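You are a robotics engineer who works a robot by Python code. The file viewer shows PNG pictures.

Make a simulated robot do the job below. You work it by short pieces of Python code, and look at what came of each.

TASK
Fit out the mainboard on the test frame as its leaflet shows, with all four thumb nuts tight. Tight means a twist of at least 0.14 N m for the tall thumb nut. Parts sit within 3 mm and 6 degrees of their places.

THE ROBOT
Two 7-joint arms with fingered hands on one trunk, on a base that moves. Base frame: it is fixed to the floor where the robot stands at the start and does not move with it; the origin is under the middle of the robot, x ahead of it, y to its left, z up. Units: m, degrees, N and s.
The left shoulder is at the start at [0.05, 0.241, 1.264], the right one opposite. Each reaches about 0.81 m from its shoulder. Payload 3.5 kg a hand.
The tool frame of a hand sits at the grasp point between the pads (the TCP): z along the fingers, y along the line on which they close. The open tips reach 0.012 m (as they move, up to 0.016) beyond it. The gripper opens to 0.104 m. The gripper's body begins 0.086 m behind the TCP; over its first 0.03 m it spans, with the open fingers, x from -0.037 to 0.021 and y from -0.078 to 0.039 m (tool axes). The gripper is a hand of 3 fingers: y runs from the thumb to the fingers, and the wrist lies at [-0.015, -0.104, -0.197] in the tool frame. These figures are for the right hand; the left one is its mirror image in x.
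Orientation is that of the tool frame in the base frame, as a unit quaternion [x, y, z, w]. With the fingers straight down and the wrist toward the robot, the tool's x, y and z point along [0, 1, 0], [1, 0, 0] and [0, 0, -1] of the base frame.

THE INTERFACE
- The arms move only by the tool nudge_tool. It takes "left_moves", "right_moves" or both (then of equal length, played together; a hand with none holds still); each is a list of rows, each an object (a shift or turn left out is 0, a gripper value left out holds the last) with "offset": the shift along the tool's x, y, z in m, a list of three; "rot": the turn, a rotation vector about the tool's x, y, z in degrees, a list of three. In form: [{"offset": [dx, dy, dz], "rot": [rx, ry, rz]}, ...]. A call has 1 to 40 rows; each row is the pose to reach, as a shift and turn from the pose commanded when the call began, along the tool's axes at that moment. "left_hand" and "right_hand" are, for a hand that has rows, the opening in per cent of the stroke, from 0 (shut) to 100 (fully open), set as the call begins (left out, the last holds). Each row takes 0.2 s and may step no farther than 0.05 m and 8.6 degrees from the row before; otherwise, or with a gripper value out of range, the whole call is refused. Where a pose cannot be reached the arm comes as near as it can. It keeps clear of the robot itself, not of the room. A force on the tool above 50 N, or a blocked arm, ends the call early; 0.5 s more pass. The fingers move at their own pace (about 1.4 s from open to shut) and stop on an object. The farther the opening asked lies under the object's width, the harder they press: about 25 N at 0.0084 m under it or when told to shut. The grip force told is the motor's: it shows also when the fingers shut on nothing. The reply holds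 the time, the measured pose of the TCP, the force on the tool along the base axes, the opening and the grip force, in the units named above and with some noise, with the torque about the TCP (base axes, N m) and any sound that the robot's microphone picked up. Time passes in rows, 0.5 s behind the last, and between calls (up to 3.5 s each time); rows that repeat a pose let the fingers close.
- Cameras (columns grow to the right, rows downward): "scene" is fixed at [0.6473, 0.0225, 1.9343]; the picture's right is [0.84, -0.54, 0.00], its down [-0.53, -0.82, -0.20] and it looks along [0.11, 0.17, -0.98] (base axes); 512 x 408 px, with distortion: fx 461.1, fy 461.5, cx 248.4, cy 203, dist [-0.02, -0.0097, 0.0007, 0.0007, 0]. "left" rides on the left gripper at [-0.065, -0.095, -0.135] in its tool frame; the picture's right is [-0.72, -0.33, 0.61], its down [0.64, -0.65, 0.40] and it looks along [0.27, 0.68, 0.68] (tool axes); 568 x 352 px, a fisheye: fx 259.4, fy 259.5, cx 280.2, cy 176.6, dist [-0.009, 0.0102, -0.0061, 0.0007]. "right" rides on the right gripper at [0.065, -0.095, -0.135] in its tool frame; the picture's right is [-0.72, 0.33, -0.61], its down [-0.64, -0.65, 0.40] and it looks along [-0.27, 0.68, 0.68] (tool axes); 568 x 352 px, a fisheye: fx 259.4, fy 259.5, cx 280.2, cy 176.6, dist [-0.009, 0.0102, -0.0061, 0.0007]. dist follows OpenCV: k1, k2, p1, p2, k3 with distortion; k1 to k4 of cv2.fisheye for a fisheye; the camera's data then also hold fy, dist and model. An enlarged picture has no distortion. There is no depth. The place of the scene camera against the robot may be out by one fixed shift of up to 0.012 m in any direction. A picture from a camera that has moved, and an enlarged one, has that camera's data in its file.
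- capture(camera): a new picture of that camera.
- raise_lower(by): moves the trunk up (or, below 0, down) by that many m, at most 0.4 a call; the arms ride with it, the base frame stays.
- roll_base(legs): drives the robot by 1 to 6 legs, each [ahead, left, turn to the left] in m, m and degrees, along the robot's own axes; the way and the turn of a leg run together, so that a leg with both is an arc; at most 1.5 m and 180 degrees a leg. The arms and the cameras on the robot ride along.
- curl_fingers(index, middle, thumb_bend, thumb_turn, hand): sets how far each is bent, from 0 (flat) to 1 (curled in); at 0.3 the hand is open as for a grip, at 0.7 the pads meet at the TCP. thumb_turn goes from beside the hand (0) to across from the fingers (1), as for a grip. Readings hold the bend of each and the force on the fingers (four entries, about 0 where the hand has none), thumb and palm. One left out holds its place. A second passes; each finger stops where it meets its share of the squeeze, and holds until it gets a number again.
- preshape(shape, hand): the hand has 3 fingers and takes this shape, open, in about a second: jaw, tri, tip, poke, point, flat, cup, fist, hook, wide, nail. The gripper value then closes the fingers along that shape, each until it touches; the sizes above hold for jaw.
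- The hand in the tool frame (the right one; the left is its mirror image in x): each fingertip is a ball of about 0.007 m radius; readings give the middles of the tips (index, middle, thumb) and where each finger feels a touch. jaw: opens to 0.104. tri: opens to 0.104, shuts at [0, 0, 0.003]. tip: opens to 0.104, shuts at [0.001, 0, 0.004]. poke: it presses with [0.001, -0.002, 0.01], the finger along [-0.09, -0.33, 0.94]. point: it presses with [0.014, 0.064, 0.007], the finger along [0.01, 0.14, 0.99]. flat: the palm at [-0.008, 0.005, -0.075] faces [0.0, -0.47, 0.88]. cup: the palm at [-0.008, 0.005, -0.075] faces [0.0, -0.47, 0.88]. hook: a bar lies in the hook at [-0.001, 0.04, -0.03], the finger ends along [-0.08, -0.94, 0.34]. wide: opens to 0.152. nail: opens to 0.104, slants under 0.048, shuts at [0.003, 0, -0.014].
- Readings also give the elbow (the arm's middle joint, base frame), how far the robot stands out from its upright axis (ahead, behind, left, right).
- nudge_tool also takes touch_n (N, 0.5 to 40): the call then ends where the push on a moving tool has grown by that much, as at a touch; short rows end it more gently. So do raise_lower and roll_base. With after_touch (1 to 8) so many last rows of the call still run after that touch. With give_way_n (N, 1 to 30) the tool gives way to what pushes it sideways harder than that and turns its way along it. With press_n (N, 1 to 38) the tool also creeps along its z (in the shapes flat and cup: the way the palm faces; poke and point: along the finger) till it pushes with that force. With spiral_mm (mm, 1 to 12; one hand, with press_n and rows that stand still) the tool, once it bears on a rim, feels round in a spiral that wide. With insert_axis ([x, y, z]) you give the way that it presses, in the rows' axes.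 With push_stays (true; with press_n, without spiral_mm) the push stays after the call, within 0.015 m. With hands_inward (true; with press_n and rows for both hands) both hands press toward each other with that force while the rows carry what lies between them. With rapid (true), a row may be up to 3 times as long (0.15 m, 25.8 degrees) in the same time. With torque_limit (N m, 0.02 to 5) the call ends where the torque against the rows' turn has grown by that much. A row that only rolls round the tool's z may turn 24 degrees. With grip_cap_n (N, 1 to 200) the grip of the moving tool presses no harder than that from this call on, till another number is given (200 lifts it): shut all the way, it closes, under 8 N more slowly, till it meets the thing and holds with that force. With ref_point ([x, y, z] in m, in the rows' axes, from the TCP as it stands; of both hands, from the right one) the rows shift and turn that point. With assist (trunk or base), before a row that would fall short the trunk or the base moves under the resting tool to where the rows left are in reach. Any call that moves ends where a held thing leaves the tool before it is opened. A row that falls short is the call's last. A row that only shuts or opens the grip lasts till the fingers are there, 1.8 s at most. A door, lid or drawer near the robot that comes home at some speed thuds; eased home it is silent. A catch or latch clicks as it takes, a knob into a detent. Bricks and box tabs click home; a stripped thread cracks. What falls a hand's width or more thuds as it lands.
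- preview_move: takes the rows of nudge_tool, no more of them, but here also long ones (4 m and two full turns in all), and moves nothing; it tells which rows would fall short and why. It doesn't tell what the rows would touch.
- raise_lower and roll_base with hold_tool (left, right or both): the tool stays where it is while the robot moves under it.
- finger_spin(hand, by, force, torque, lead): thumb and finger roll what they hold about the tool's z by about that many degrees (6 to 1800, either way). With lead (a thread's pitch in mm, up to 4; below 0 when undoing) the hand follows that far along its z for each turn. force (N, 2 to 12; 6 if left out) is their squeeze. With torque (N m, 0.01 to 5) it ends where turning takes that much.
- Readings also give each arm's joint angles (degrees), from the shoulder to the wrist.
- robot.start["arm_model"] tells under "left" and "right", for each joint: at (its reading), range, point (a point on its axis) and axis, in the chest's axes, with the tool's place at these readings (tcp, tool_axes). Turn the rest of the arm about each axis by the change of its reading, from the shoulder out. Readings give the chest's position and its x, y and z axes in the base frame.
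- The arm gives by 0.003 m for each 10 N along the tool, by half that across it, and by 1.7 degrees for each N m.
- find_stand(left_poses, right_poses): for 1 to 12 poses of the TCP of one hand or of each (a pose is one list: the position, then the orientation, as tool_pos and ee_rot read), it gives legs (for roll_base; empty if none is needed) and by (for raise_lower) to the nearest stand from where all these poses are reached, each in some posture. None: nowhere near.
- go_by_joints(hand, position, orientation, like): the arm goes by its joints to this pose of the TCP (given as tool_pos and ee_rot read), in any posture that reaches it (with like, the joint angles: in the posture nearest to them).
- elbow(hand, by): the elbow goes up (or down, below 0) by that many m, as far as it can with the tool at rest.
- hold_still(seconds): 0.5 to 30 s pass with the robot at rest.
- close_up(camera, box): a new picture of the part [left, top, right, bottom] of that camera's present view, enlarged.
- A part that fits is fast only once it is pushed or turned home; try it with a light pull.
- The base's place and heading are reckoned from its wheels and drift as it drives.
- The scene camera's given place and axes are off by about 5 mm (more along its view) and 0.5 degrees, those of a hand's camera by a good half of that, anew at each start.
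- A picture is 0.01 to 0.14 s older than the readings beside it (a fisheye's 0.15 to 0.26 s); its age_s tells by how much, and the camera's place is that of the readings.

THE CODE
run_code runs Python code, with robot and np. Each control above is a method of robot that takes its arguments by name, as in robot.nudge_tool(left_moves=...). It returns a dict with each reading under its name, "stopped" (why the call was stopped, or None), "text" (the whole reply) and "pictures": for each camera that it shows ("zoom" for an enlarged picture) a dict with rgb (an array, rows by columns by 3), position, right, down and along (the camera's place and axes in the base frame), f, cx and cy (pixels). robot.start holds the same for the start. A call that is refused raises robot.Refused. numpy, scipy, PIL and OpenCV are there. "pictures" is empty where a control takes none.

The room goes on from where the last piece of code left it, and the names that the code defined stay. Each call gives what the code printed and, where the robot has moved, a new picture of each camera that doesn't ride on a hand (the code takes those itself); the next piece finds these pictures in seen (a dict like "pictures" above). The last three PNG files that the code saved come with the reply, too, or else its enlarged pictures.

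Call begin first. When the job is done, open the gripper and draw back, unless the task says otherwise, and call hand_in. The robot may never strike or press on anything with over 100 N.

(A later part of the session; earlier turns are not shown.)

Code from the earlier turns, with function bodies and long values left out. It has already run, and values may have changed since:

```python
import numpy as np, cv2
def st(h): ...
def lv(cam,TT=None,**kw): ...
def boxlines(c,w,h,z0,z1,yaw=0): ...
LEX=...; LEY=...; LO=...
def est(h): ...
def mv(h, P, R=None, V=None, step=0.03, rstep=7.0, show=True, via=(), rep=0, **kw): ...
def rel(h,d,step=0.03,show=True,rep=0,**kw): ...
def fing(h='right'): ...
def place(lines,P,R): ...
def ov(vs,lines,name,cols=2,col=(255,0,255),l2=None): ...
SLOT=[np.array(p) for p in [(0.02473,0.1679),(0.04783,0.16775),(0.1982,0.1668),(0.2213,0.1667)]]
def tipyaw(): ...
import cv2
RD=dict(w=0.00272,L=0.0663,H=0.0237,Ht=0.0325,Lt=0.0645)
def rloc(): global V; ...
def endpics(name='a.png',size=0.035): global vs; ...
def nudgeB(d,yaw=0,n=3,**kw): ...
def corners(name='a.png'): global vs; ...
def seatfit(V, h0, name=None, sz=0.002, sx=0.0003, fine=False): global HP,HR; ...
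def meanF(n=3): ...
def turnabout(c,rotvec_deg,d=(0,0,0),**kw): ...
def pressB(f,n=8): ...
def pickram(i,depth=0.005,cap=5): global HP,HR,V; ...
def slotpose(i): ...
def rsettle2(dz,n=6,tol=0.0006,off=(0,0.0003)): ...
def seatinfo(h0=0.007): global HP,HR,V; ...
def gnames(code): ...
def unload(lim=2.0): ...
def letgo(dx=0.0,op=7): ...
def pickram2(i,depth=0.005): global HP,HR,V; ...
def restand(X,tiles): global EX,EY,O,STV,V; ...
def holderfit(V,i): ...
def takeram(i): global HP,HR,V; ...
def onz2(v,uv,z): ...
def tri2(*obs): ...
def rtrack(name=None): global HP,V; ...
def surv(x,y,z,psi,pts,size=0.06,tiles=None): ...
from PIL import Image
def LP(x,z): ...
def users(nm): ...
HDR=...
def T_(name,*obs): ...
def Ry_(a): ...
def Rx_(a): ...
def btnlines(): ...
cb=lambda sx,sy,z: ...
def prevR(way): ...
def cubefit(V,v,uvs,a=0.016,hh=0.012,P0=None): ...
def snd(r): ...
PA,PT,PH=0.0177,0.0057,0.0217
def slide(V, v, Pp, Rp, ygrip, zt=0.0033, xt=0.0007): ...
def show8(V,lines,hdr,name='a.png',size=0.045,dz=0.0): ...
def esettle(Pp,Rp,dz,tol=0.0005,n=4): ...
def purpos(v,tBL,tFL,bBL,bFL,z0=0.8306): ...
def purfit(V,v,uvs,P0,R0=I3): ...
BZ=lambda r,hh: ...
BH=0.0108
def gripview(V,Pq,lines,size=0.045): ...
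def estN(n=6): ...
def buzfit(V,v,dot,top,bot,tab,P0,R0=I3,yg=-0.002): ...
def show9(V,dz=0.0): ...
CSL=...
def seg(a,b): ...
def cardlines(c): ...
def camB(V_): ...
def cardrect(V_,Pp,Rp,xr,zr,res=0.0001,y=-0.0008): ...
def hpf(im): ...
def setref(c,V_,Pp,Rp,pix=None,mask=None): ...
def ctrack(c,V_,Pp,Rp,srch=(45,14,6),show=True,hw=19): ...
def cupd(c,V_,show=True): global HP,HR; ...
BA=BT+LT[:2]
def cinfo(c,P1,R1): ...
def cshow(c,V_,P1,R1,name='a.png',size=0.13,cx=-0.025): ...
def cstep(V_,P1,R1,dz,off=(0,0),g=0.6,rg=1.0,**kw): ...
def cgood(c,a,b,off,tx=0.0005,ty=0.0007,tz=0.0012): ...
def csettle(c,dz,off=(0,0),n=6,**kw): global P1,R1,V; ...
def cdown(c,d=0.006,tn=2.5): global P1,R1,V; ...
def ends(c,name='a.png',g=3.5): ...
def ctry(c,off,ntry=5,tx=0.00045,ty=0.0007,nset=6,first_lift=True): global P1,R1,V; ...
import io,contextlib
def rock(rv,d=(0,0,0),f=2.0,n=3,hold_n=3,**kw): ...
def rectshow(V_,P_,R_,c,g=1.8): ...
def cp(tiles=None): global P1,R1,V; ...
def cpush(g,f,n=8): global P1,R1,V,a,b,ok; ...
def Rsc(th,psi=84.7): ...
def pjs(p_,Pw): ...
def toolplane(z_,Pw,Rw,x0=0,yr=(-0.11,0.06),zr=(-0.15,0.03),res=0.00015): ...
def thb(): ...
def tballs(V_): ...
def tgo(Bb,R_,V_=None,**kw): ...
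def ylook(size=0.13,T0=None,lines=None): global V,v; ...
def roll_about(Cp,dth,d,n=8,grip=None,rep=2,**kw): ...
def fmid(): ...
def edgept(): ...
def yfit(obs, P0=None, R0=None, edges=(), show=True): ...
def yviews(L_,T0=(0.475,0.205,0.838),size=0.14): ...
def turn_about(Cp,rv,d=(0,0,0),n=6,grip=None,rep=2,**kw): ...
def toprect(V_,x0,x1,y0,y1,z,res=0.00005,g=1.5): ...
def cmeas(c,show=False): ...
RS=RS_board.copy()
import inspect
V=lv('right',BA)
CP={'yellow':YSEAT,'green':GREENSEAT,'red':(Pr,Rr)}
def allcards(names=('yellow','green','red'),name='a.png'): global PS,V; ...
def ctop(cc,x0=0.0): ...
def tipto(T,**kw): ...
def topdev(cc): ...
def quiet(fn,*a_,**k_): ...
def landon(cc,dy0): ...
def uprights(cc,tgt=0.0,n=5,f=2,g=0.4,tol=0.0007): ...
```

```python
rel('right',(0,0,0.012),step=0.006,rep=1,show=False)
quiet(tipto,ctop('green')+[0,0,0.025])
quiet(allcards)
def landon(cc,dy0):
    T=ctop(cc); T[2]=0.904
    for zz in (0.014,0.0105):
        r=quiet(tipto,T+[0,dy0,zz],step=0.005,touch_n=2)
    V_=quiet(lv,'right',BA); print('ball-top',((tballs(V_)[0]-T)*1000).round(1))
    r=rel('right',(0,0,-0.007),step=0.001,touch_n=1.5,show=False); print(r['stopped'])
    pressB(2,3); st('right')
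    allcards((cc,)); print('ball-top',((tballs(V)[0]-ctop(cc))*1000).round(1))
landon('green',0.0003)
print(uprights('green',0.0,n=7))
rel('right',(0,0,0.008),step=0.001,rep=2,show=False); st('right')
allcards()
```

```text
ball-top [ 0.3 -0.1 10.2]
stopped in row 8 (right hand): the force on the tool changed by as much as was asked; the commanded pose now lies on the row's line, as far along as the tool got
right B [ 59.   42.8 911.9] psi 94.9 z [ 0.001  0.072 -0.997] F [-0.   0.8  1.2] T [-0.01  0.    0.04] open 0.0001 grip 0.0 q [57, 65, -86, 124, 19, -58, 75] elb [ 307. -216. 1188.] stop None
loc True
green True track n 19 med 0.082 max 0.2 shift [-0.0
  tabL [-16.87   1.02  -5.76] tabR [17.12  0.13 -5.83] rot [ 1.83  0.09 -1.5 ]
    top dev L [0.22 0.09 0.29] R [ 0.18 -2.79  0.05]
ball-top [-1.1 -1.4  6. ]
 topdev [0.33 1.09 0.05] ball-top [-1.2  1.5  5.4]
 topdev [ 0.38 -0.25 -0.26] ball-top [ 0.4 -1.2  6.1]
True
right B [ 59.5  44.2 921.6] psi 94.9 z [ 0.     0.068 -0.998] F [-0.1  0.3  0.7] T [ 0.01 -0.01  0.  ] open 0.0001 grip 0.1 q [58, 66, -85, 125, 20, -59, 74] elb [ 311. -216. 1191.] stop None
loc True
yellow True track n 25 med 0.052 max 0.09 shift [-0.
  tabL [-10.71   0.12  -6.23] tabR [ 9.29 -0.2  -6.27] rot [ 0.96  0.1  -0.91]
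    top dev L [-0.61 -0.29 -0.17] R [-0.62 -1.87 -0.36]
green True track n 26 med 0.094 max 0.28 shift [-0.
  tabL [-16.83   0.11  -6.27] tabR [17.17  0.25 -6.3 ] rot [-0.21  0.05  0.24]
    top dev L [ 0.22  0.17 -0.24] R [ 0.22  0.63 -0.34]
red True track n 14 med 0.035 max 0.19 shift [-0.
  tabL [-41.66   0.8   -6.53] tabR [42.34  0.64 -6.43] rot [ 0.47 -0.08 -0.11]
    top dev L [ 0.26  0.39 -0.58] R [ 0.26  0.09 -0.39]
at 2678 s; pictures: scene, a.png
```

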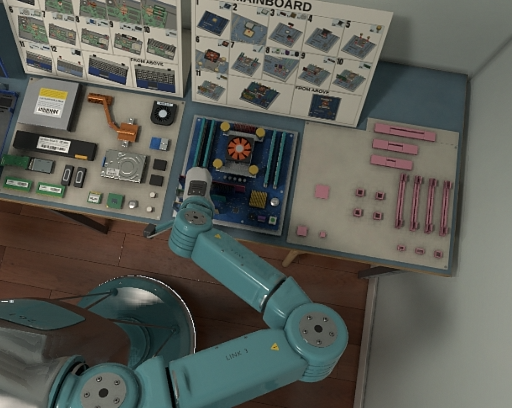

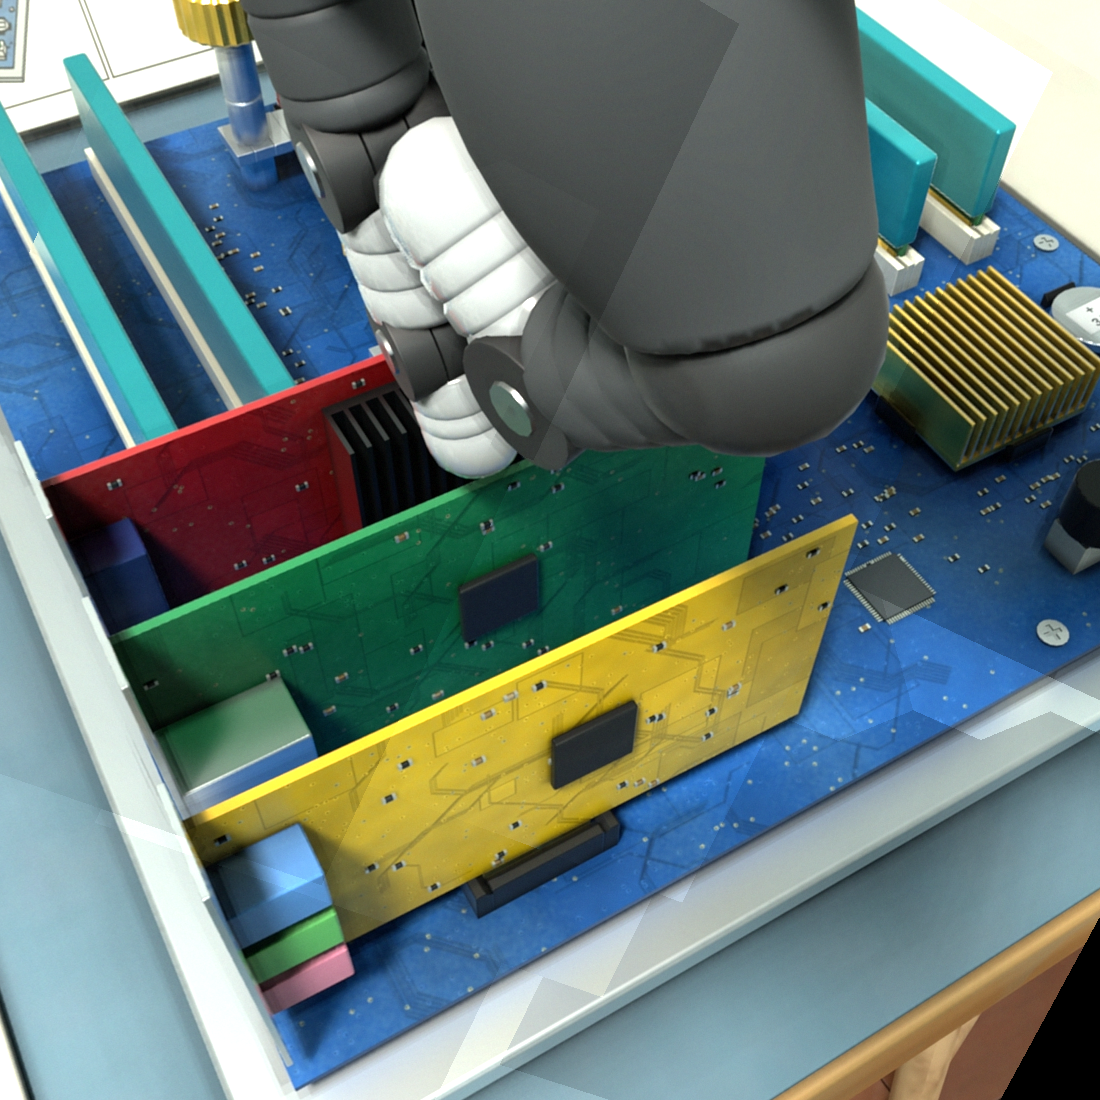

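```python
rel('right',(0,0,0.06),step=0.015,rep=1,show=False)
V0=est('right')
print(prevR([(np.array([0.16,0.06,1.03]),V0.Rt),(np.array([0.17,0.12,1.03]),V0.Rt)]))
r=mv('right',np.array([0.17,0.12,1.02]),V0.Rt,V0,step=0.025,rep=3); print(r['stopped'])
V=lv('right',BA)
V.look(np.array([0.12,0.12,0.86]),0.34,'a.png',n=1400,gain=1.8)
```

```text
every row is in reach
right fingertips at the last pose, as now bent (base frame): [[0.813, 0.254, 1.027], [0.818, 0.243, 1.077], [0.806, 0.252, 1.071]]
right B [ 168.2  116.6 1018.1] psi 94.9 z [-0.     0.07  -0.998] F [-0.8  0.2  1.2] T [-0.02  0.02  0.05] open 0.0001 grip 0.0 q [70, 75, -76, 111, 55, -50, 42] elb [ 332. -242. 1242.] stop None
None
loc right [208, 176] rms 0.14 sd [0.15 0.12 0.13] tcp [ 168.08  116.97 1019.05] vs read [-0.7  0.5  0.5] rot [-0.12  0.04  0.13]
at 2681 s; pictures: scene, a.png
```

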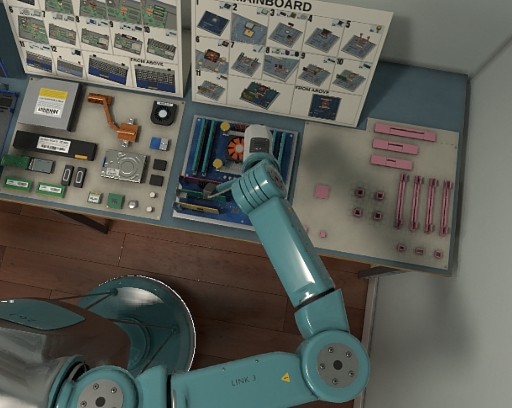

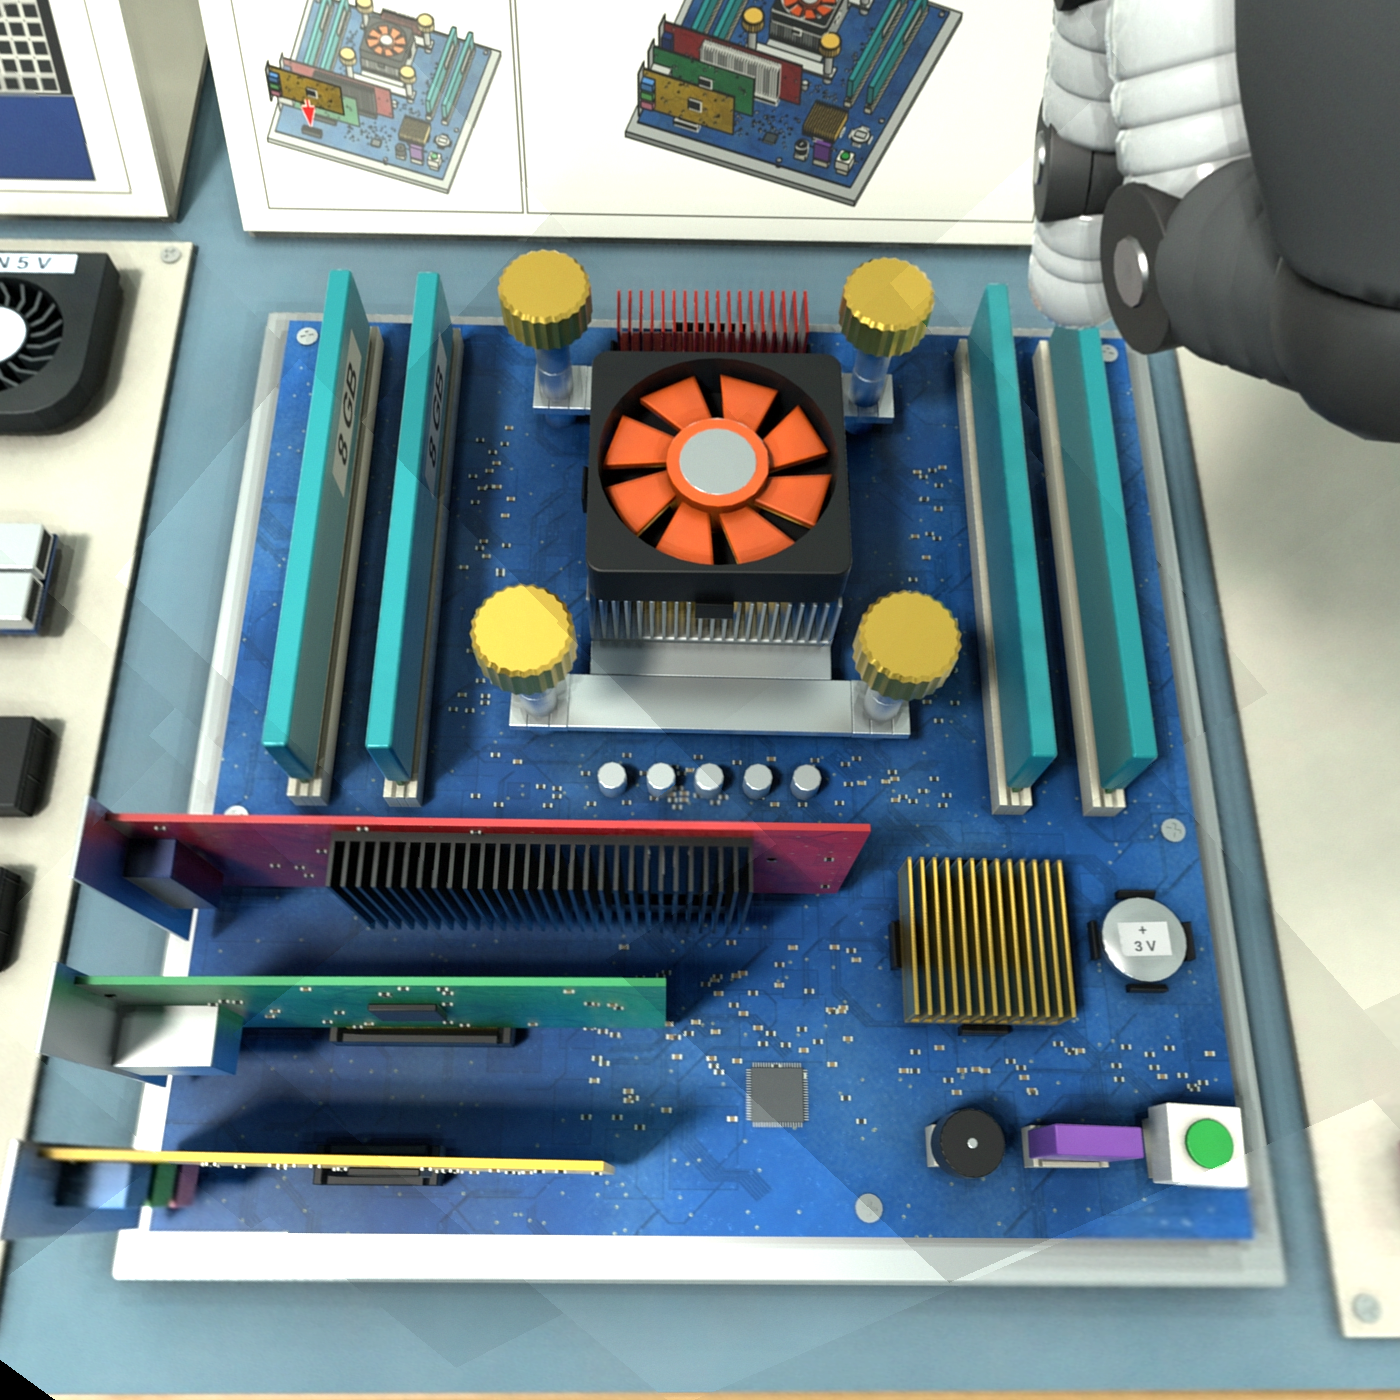

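```python
def leafpt(X_,v_): return np.array(LO)+np.array(LEX)*X_+np.array(LEY)*v_
V.look(leafpt(0.155,0.045),0.15,'a.png',n=1200,gain=1.3)
V.look(np.array([0.203,0.04,0.855]),0.10,'b.png',n=1100,gain=1.8)
V.look(np.array([0.122,0.17,0.87]),0.15,'c.png',n=1100,gain=1.8)
```

```text
at 2681 s; pictures: a.png, b.png, c.png
```

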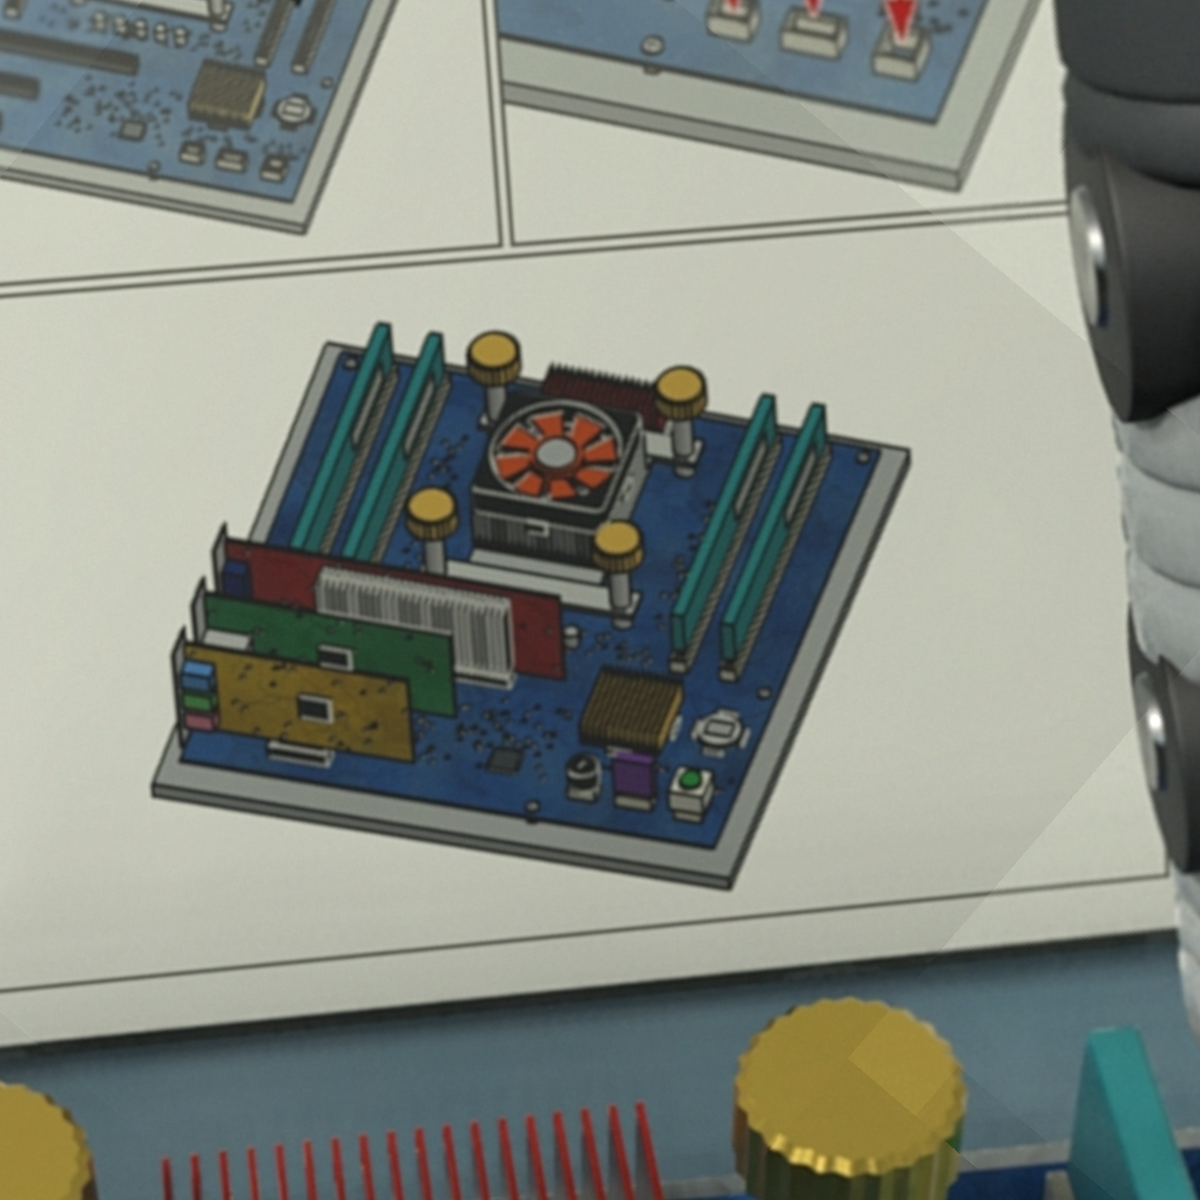

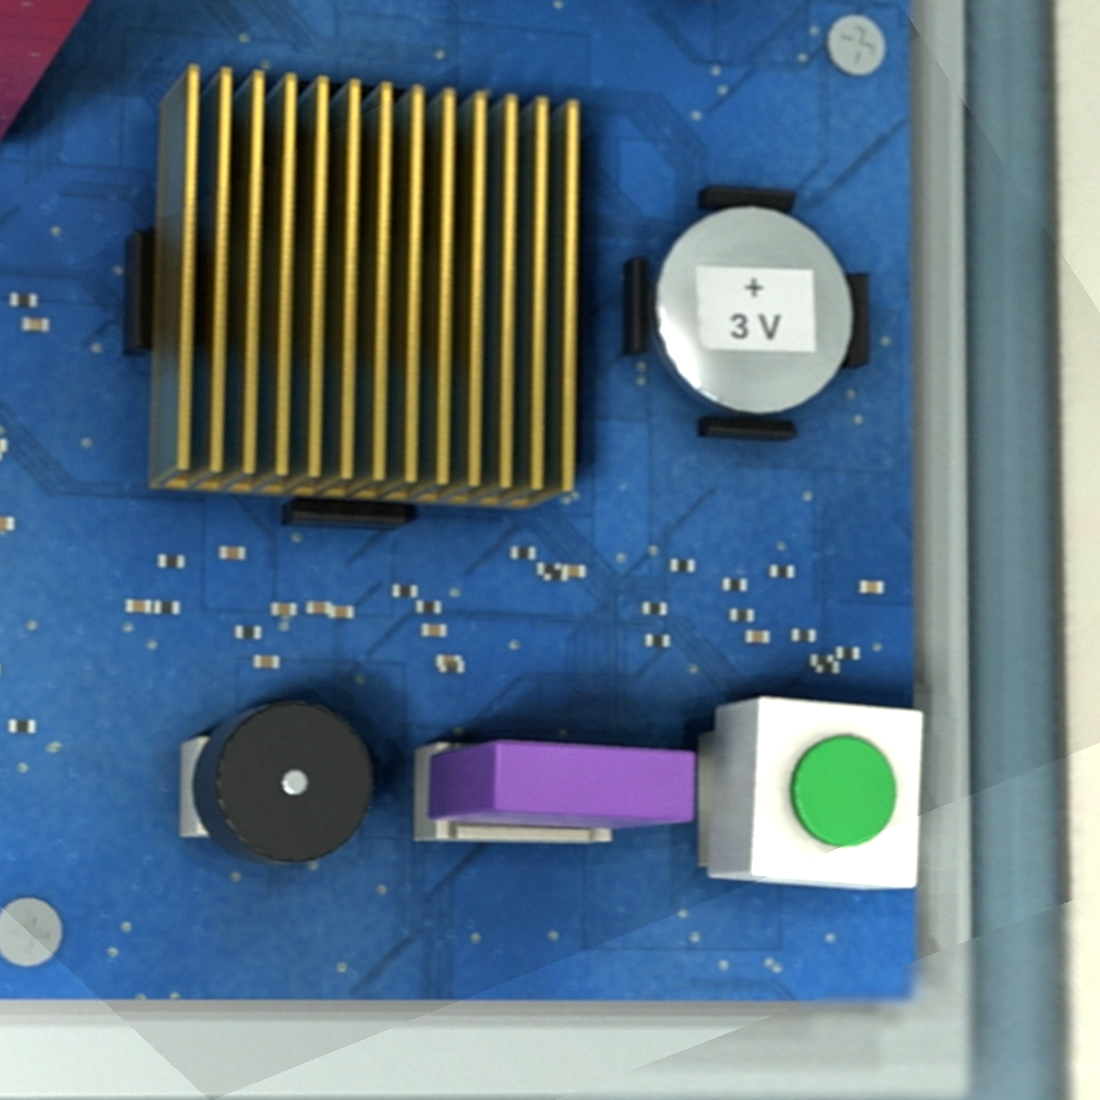

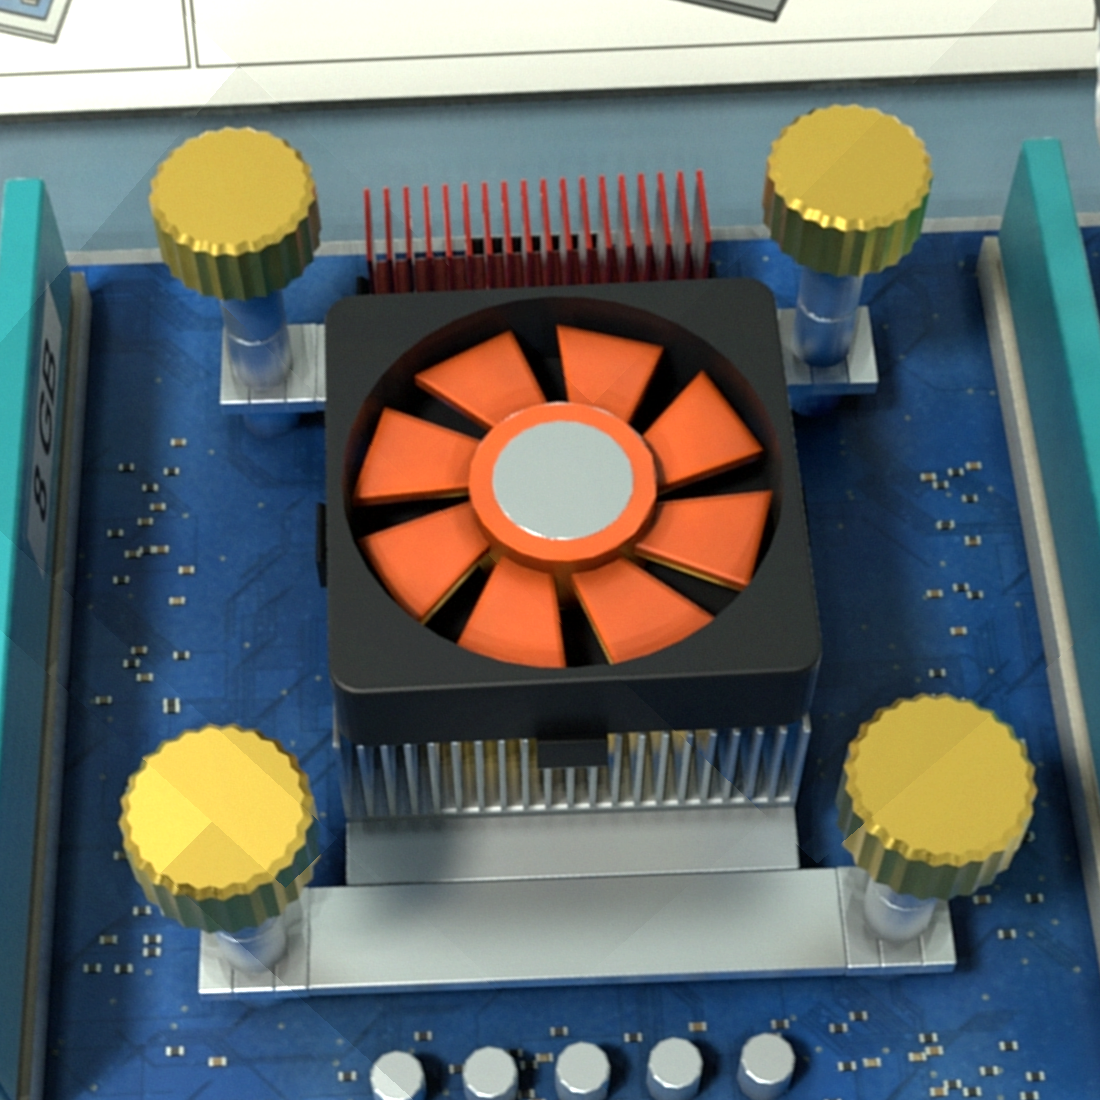

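```python
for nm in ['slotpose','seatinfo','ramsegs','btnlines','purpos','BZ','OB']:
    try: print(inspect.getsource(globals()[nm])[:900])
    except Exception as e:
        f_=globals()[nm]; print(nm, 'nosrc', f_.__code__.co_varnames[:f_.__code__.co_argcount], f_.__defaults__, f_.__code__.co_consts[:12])
print(RD,SLOT)
try: print([slotpose(i) for i in range(4)])
except Exception as e: print(e)
```

```text
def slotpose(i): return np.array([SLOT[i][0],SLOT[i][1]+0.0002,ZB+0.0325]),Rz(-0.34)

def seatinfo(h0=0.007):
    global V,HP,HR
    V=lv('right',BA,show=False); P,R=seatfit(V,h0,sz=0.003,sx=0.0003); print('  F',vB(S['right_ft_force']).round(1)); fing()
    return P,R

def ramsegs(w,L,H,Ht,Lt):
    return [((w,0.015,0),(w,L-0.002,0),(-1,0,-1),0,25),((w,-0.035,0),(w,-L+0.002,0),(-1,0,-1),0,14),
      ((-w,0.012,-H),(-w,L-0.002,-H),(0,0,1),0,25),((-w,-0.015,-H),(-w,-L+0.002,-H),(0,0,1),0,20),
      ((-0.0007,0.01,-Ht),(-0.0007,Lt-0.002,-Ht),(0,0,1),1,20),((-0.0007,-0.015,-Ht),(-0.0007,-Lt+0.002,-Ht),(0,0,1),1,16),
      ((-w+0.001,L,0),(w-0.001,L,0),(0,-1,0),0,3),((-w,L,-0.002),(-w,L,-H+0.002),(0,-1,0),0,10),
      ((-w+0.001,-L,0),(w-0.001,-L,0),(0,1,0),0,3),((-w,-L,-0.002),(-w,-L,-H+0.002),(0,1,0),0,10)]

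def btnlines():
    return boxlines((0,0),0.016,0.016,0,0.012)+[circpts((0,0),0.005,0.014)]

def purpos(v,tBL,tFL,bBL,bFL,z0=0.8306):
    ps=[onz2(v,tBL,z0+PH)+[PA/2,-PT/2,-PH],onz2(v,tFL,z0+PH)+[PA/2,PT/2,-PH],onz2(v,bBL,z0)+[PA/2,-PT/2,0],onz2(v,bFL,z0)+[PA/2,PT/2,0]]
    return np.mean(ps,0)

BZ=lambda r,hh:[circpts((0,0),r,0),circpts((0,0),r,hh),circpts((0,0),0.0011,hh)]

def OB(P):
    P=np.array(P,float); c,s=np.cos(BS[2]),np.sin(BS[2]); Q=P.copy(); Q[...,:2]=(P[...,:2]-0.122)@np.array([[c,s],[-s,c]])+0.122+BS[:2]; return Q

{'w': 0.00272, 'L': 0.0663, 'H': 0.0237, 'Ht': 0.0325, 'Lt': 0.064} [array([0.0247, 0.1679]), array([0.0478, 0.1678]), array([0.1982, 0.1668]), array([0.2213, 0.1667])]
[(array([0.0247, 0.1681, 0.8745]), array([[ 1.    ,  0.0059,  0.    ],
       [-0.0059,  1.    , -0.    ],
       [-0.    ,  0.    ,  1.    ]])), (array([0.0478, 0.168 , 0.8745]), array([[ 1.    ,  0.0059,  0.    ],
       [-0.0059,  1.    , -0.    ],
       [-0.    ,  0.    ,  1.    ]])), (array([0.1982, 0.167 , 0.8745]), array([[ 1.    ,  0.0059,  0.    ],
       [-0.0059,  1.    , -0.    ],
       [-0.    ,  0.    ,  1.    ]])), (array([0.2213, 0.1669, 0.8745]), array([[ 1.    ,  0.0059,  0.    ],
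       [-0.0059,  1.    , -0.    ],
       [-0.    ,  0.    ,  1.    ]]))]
at 2681 s; pictures: none, as the robot has not moved
```

```python
def rambox(i):
    P_r,R_r=slotpose(i)
    return place(boxlines((0,0),2*RD['w'],2*RD['L'],-RD['H'],0),P_r,R_r)
Lr=sum([rambox(i) for i in range(4)],[])
vs_=[V.look(np.array([x_,y_,0.865]),0.055,None,n=800,gain=2.0) for y_ in (0.228,0.104) for x_ in (0.036,0.21)]
ov(vs_,Lr,'a.png',cols=2)
Lh=place(btnlines(),np.array(HDR['btn']),RS)+place(boxlines((0,0),PA,PT,0,PH),np.array(HDR['pur']),RS)+place(BZ(0.0068,BH),np.array(HDR['buz']),RS)
ov([V.look(np.array([0.204,0.018,0.858]),0.08,None,n=1200,gain=1.8)],Lh,'b.png',cols=1)
```

```text
at 2681 s; pictures: a.png, b.png
```

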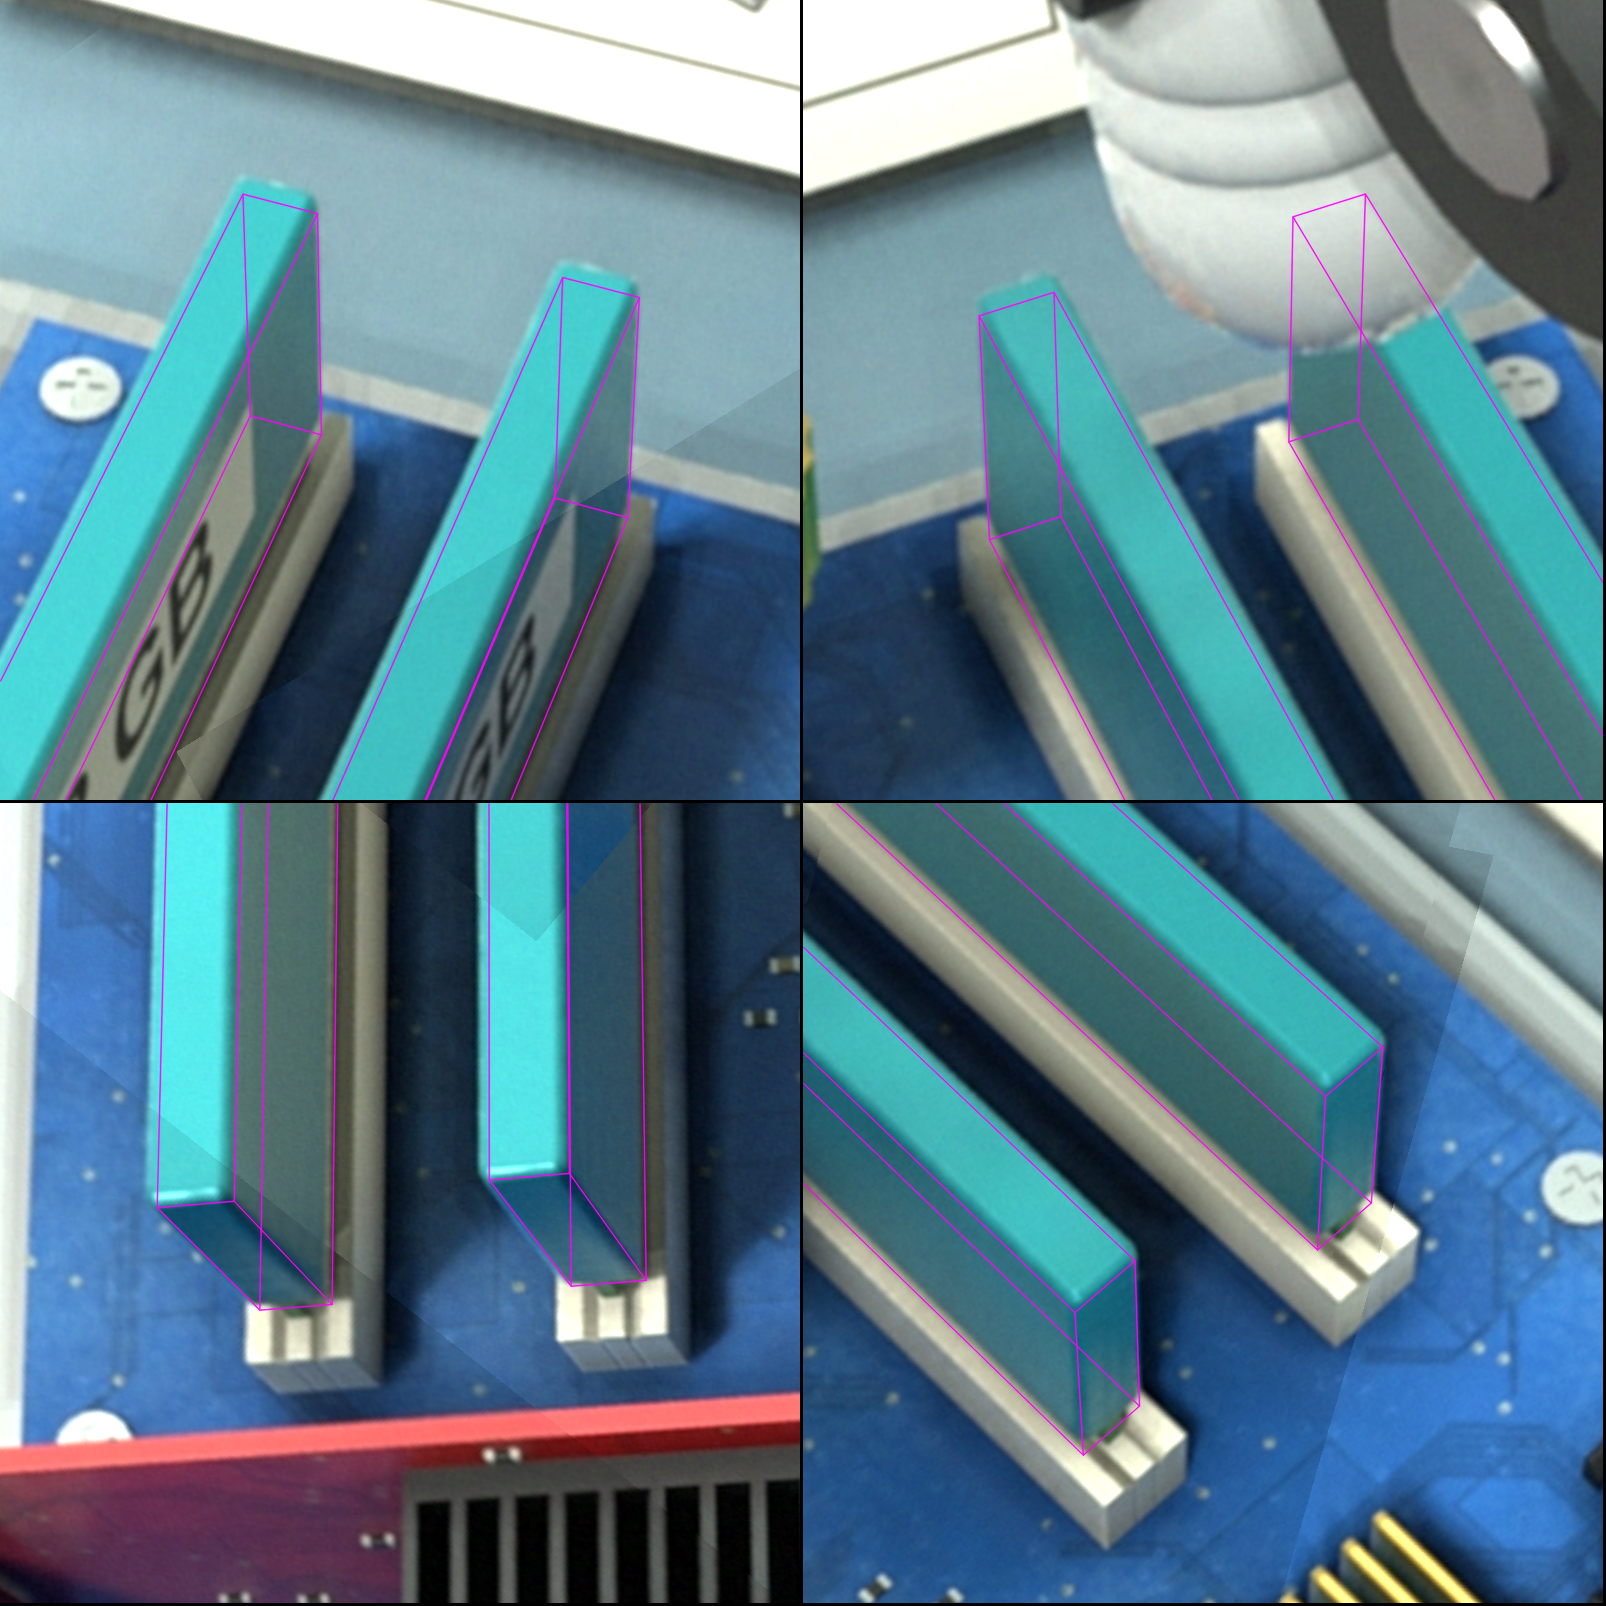

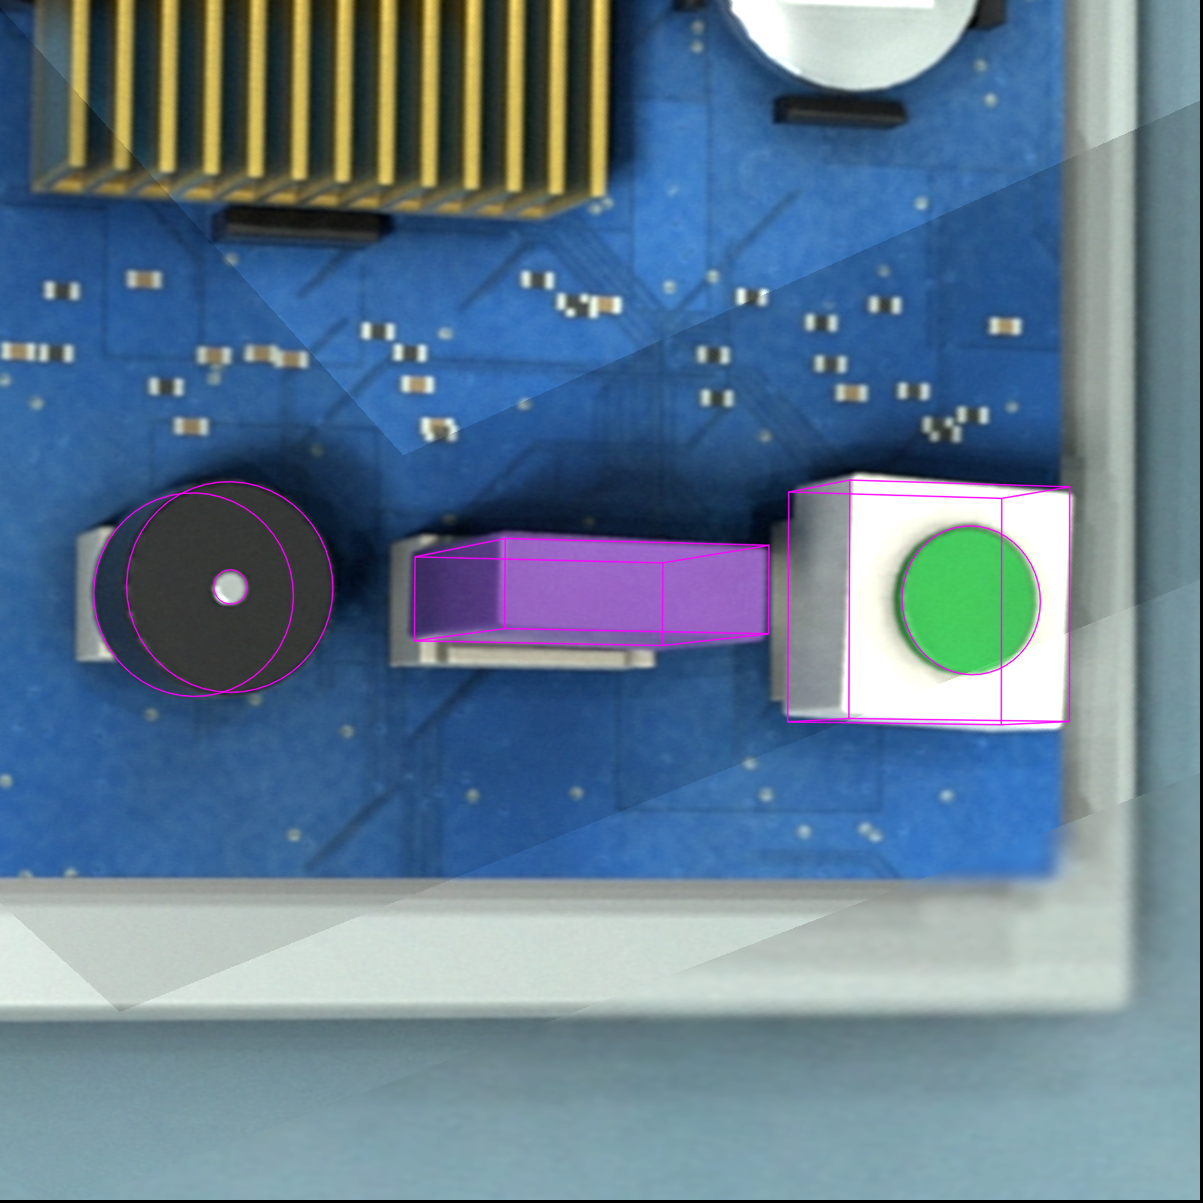

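```python
V0=est('right')
print(prevR([(np.array([0.27,0.10,1.02]),V0.Rt),(np.array([0.36,0.10,1.02]),V0.Rt)]))
```

```text
every row is in reach
right fingertips at the last pose, as now bent (base frame): [[0.942, 0.111, 1.018], [0.947, 0.1, 1.068], [0.935, 0.109, 1.062]]
at 2681 s; pictures: scene
```

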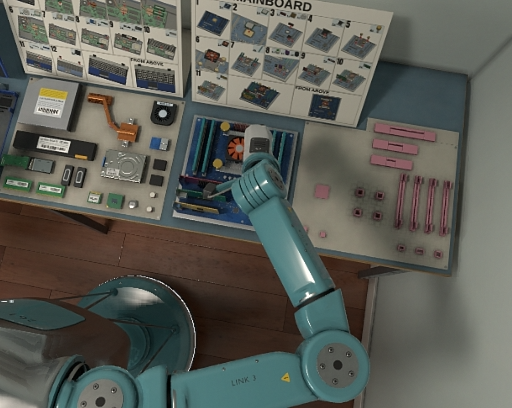

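```python
r=mv('right',np.array([0.37,0.09,1.02]),V0.Rt,V0,step=0.025,rep=3); print(r['stopped'])
V=lv('right',BA)
V.look(leafpt(0.315,0.045),0.11,'a.png',n=1100,gain=1.3)
V.look(np.array([0.14,0.12,0.86]),0.30,'b.png',n=1400,gain=1.8)
```

```text
right B [ 370.    92.6 1022.6] psi 94.9 z [-0.     0.07  -0.998] F [-0.1  0.1  0.1] T [-0.01  0.01 -0.05] open 0.0001 grip 0.0 q [66, 87, -72, 82, 99, -38, -14] elb [ 348. -295. 1265.] stop None
None
loc right [176, 331] rms 0.30 sd [0.12 0.13 0.14] tcp [ 370.88   93.13 1022.69] vs read [0.9 0.9 0.2] rot [ 0.05  0.09 -0.01]
at 2684 s; pictures: scene, a.png, b.png
```

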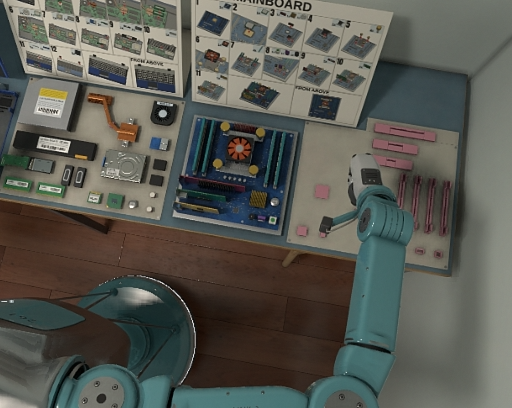

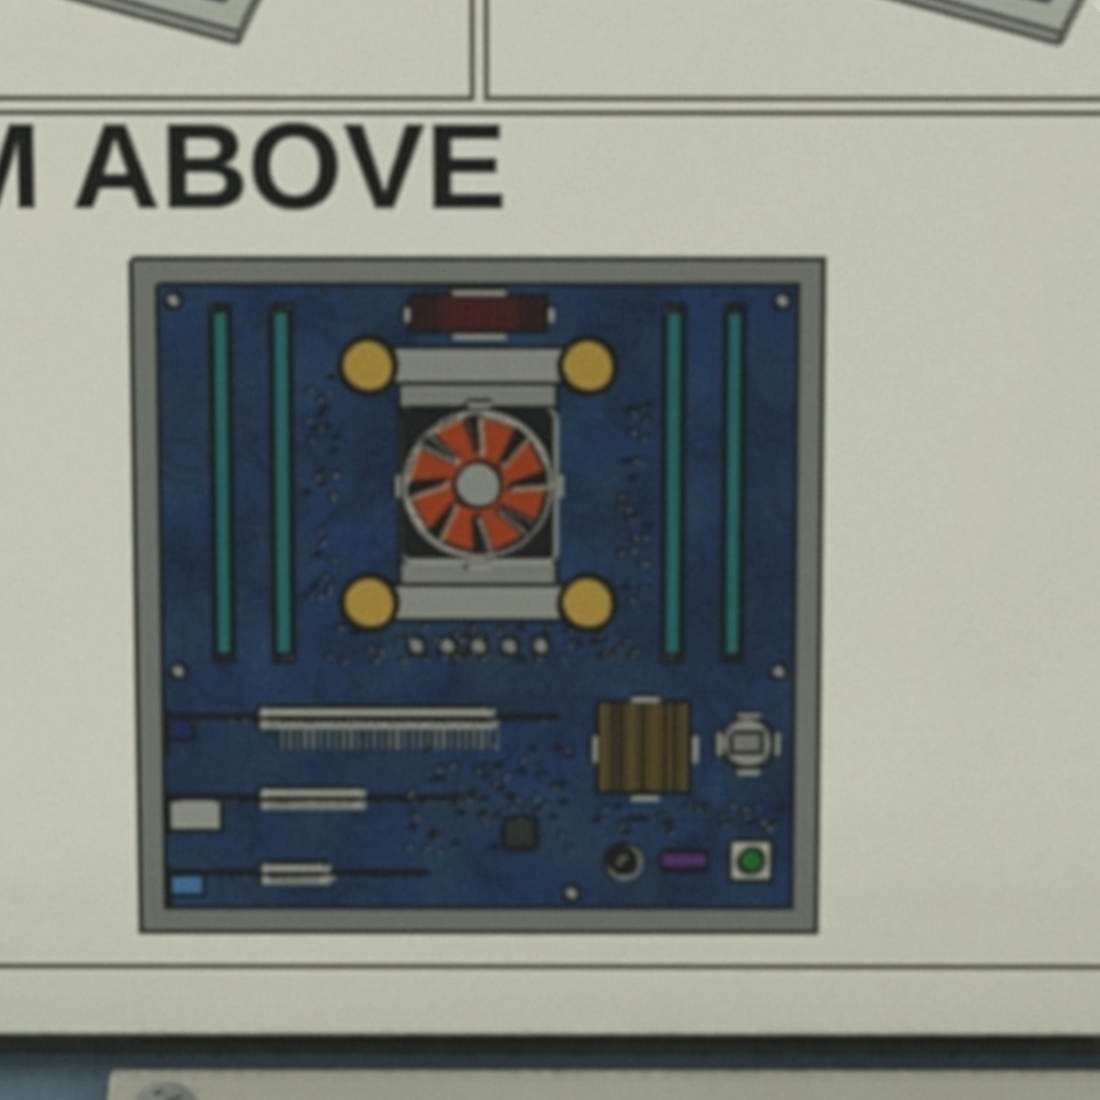

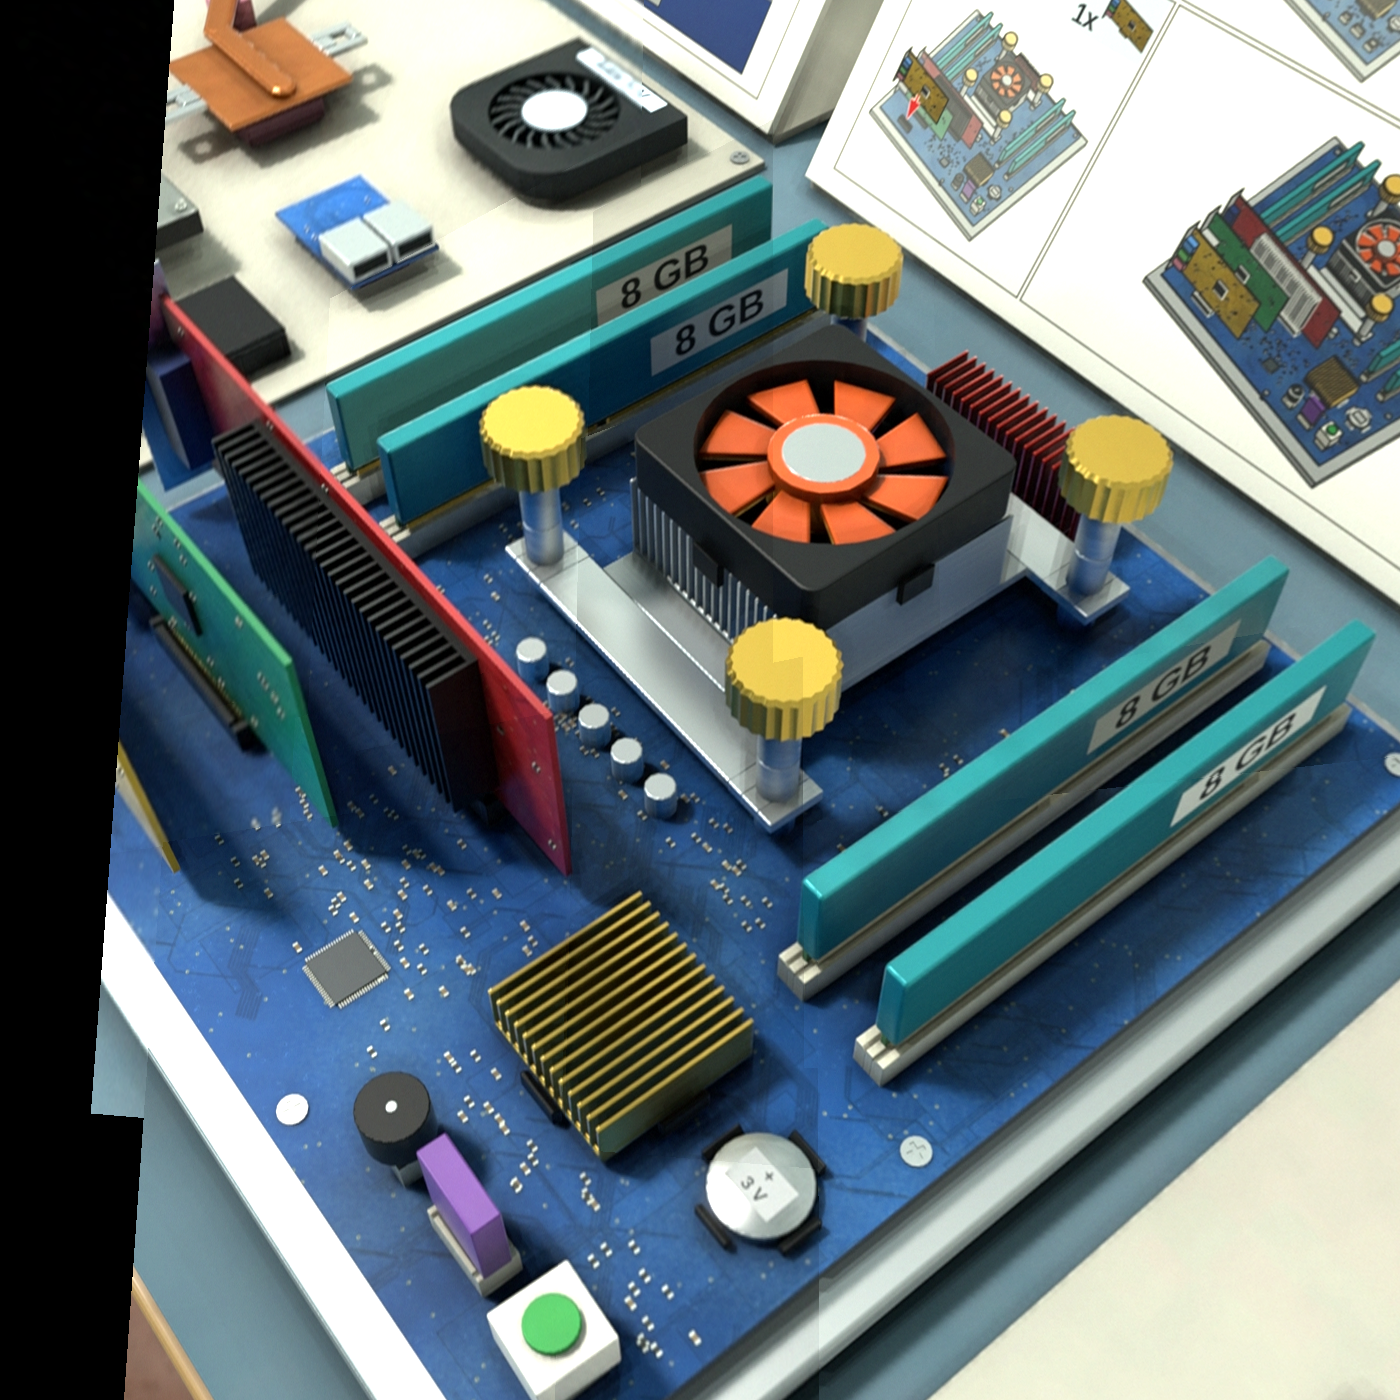

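```python
def rambox(i,dz=0.0012):
    P_r,R_r=slotpose(i)
    return place(boxlines((0,0),2*RD['w'],2*RD['L'],-RD['H'],0),P_r+[0,0,dz],R_r)
Lr=sum([rambox(i) for i in range(4)],[])
vs_=[V.look(np.array([x_,y_,0.862]),0.055,None,n=800,gain=2.0) for y_ in (0.228,0.104) for x_ in (0.036,0.21)]
ov(vs_,Lr,'a.png',cols=2)
s0=robot.start['pictures']['scene']['rgb']; s1=robot.capture(camera='scene')['pictures']['scene']['rgb']
im=np.vstack([cv2.resize(np.ascontiguousarray(s_[:290]),None,fx=3,fy=3,interpolation=cv2.INTER_CUBIC) for s_ in (s0,s1)])
Image.fromarray(im).save('b.png')
```

```text
at 2684 s; pictures: a.png, b.png
```

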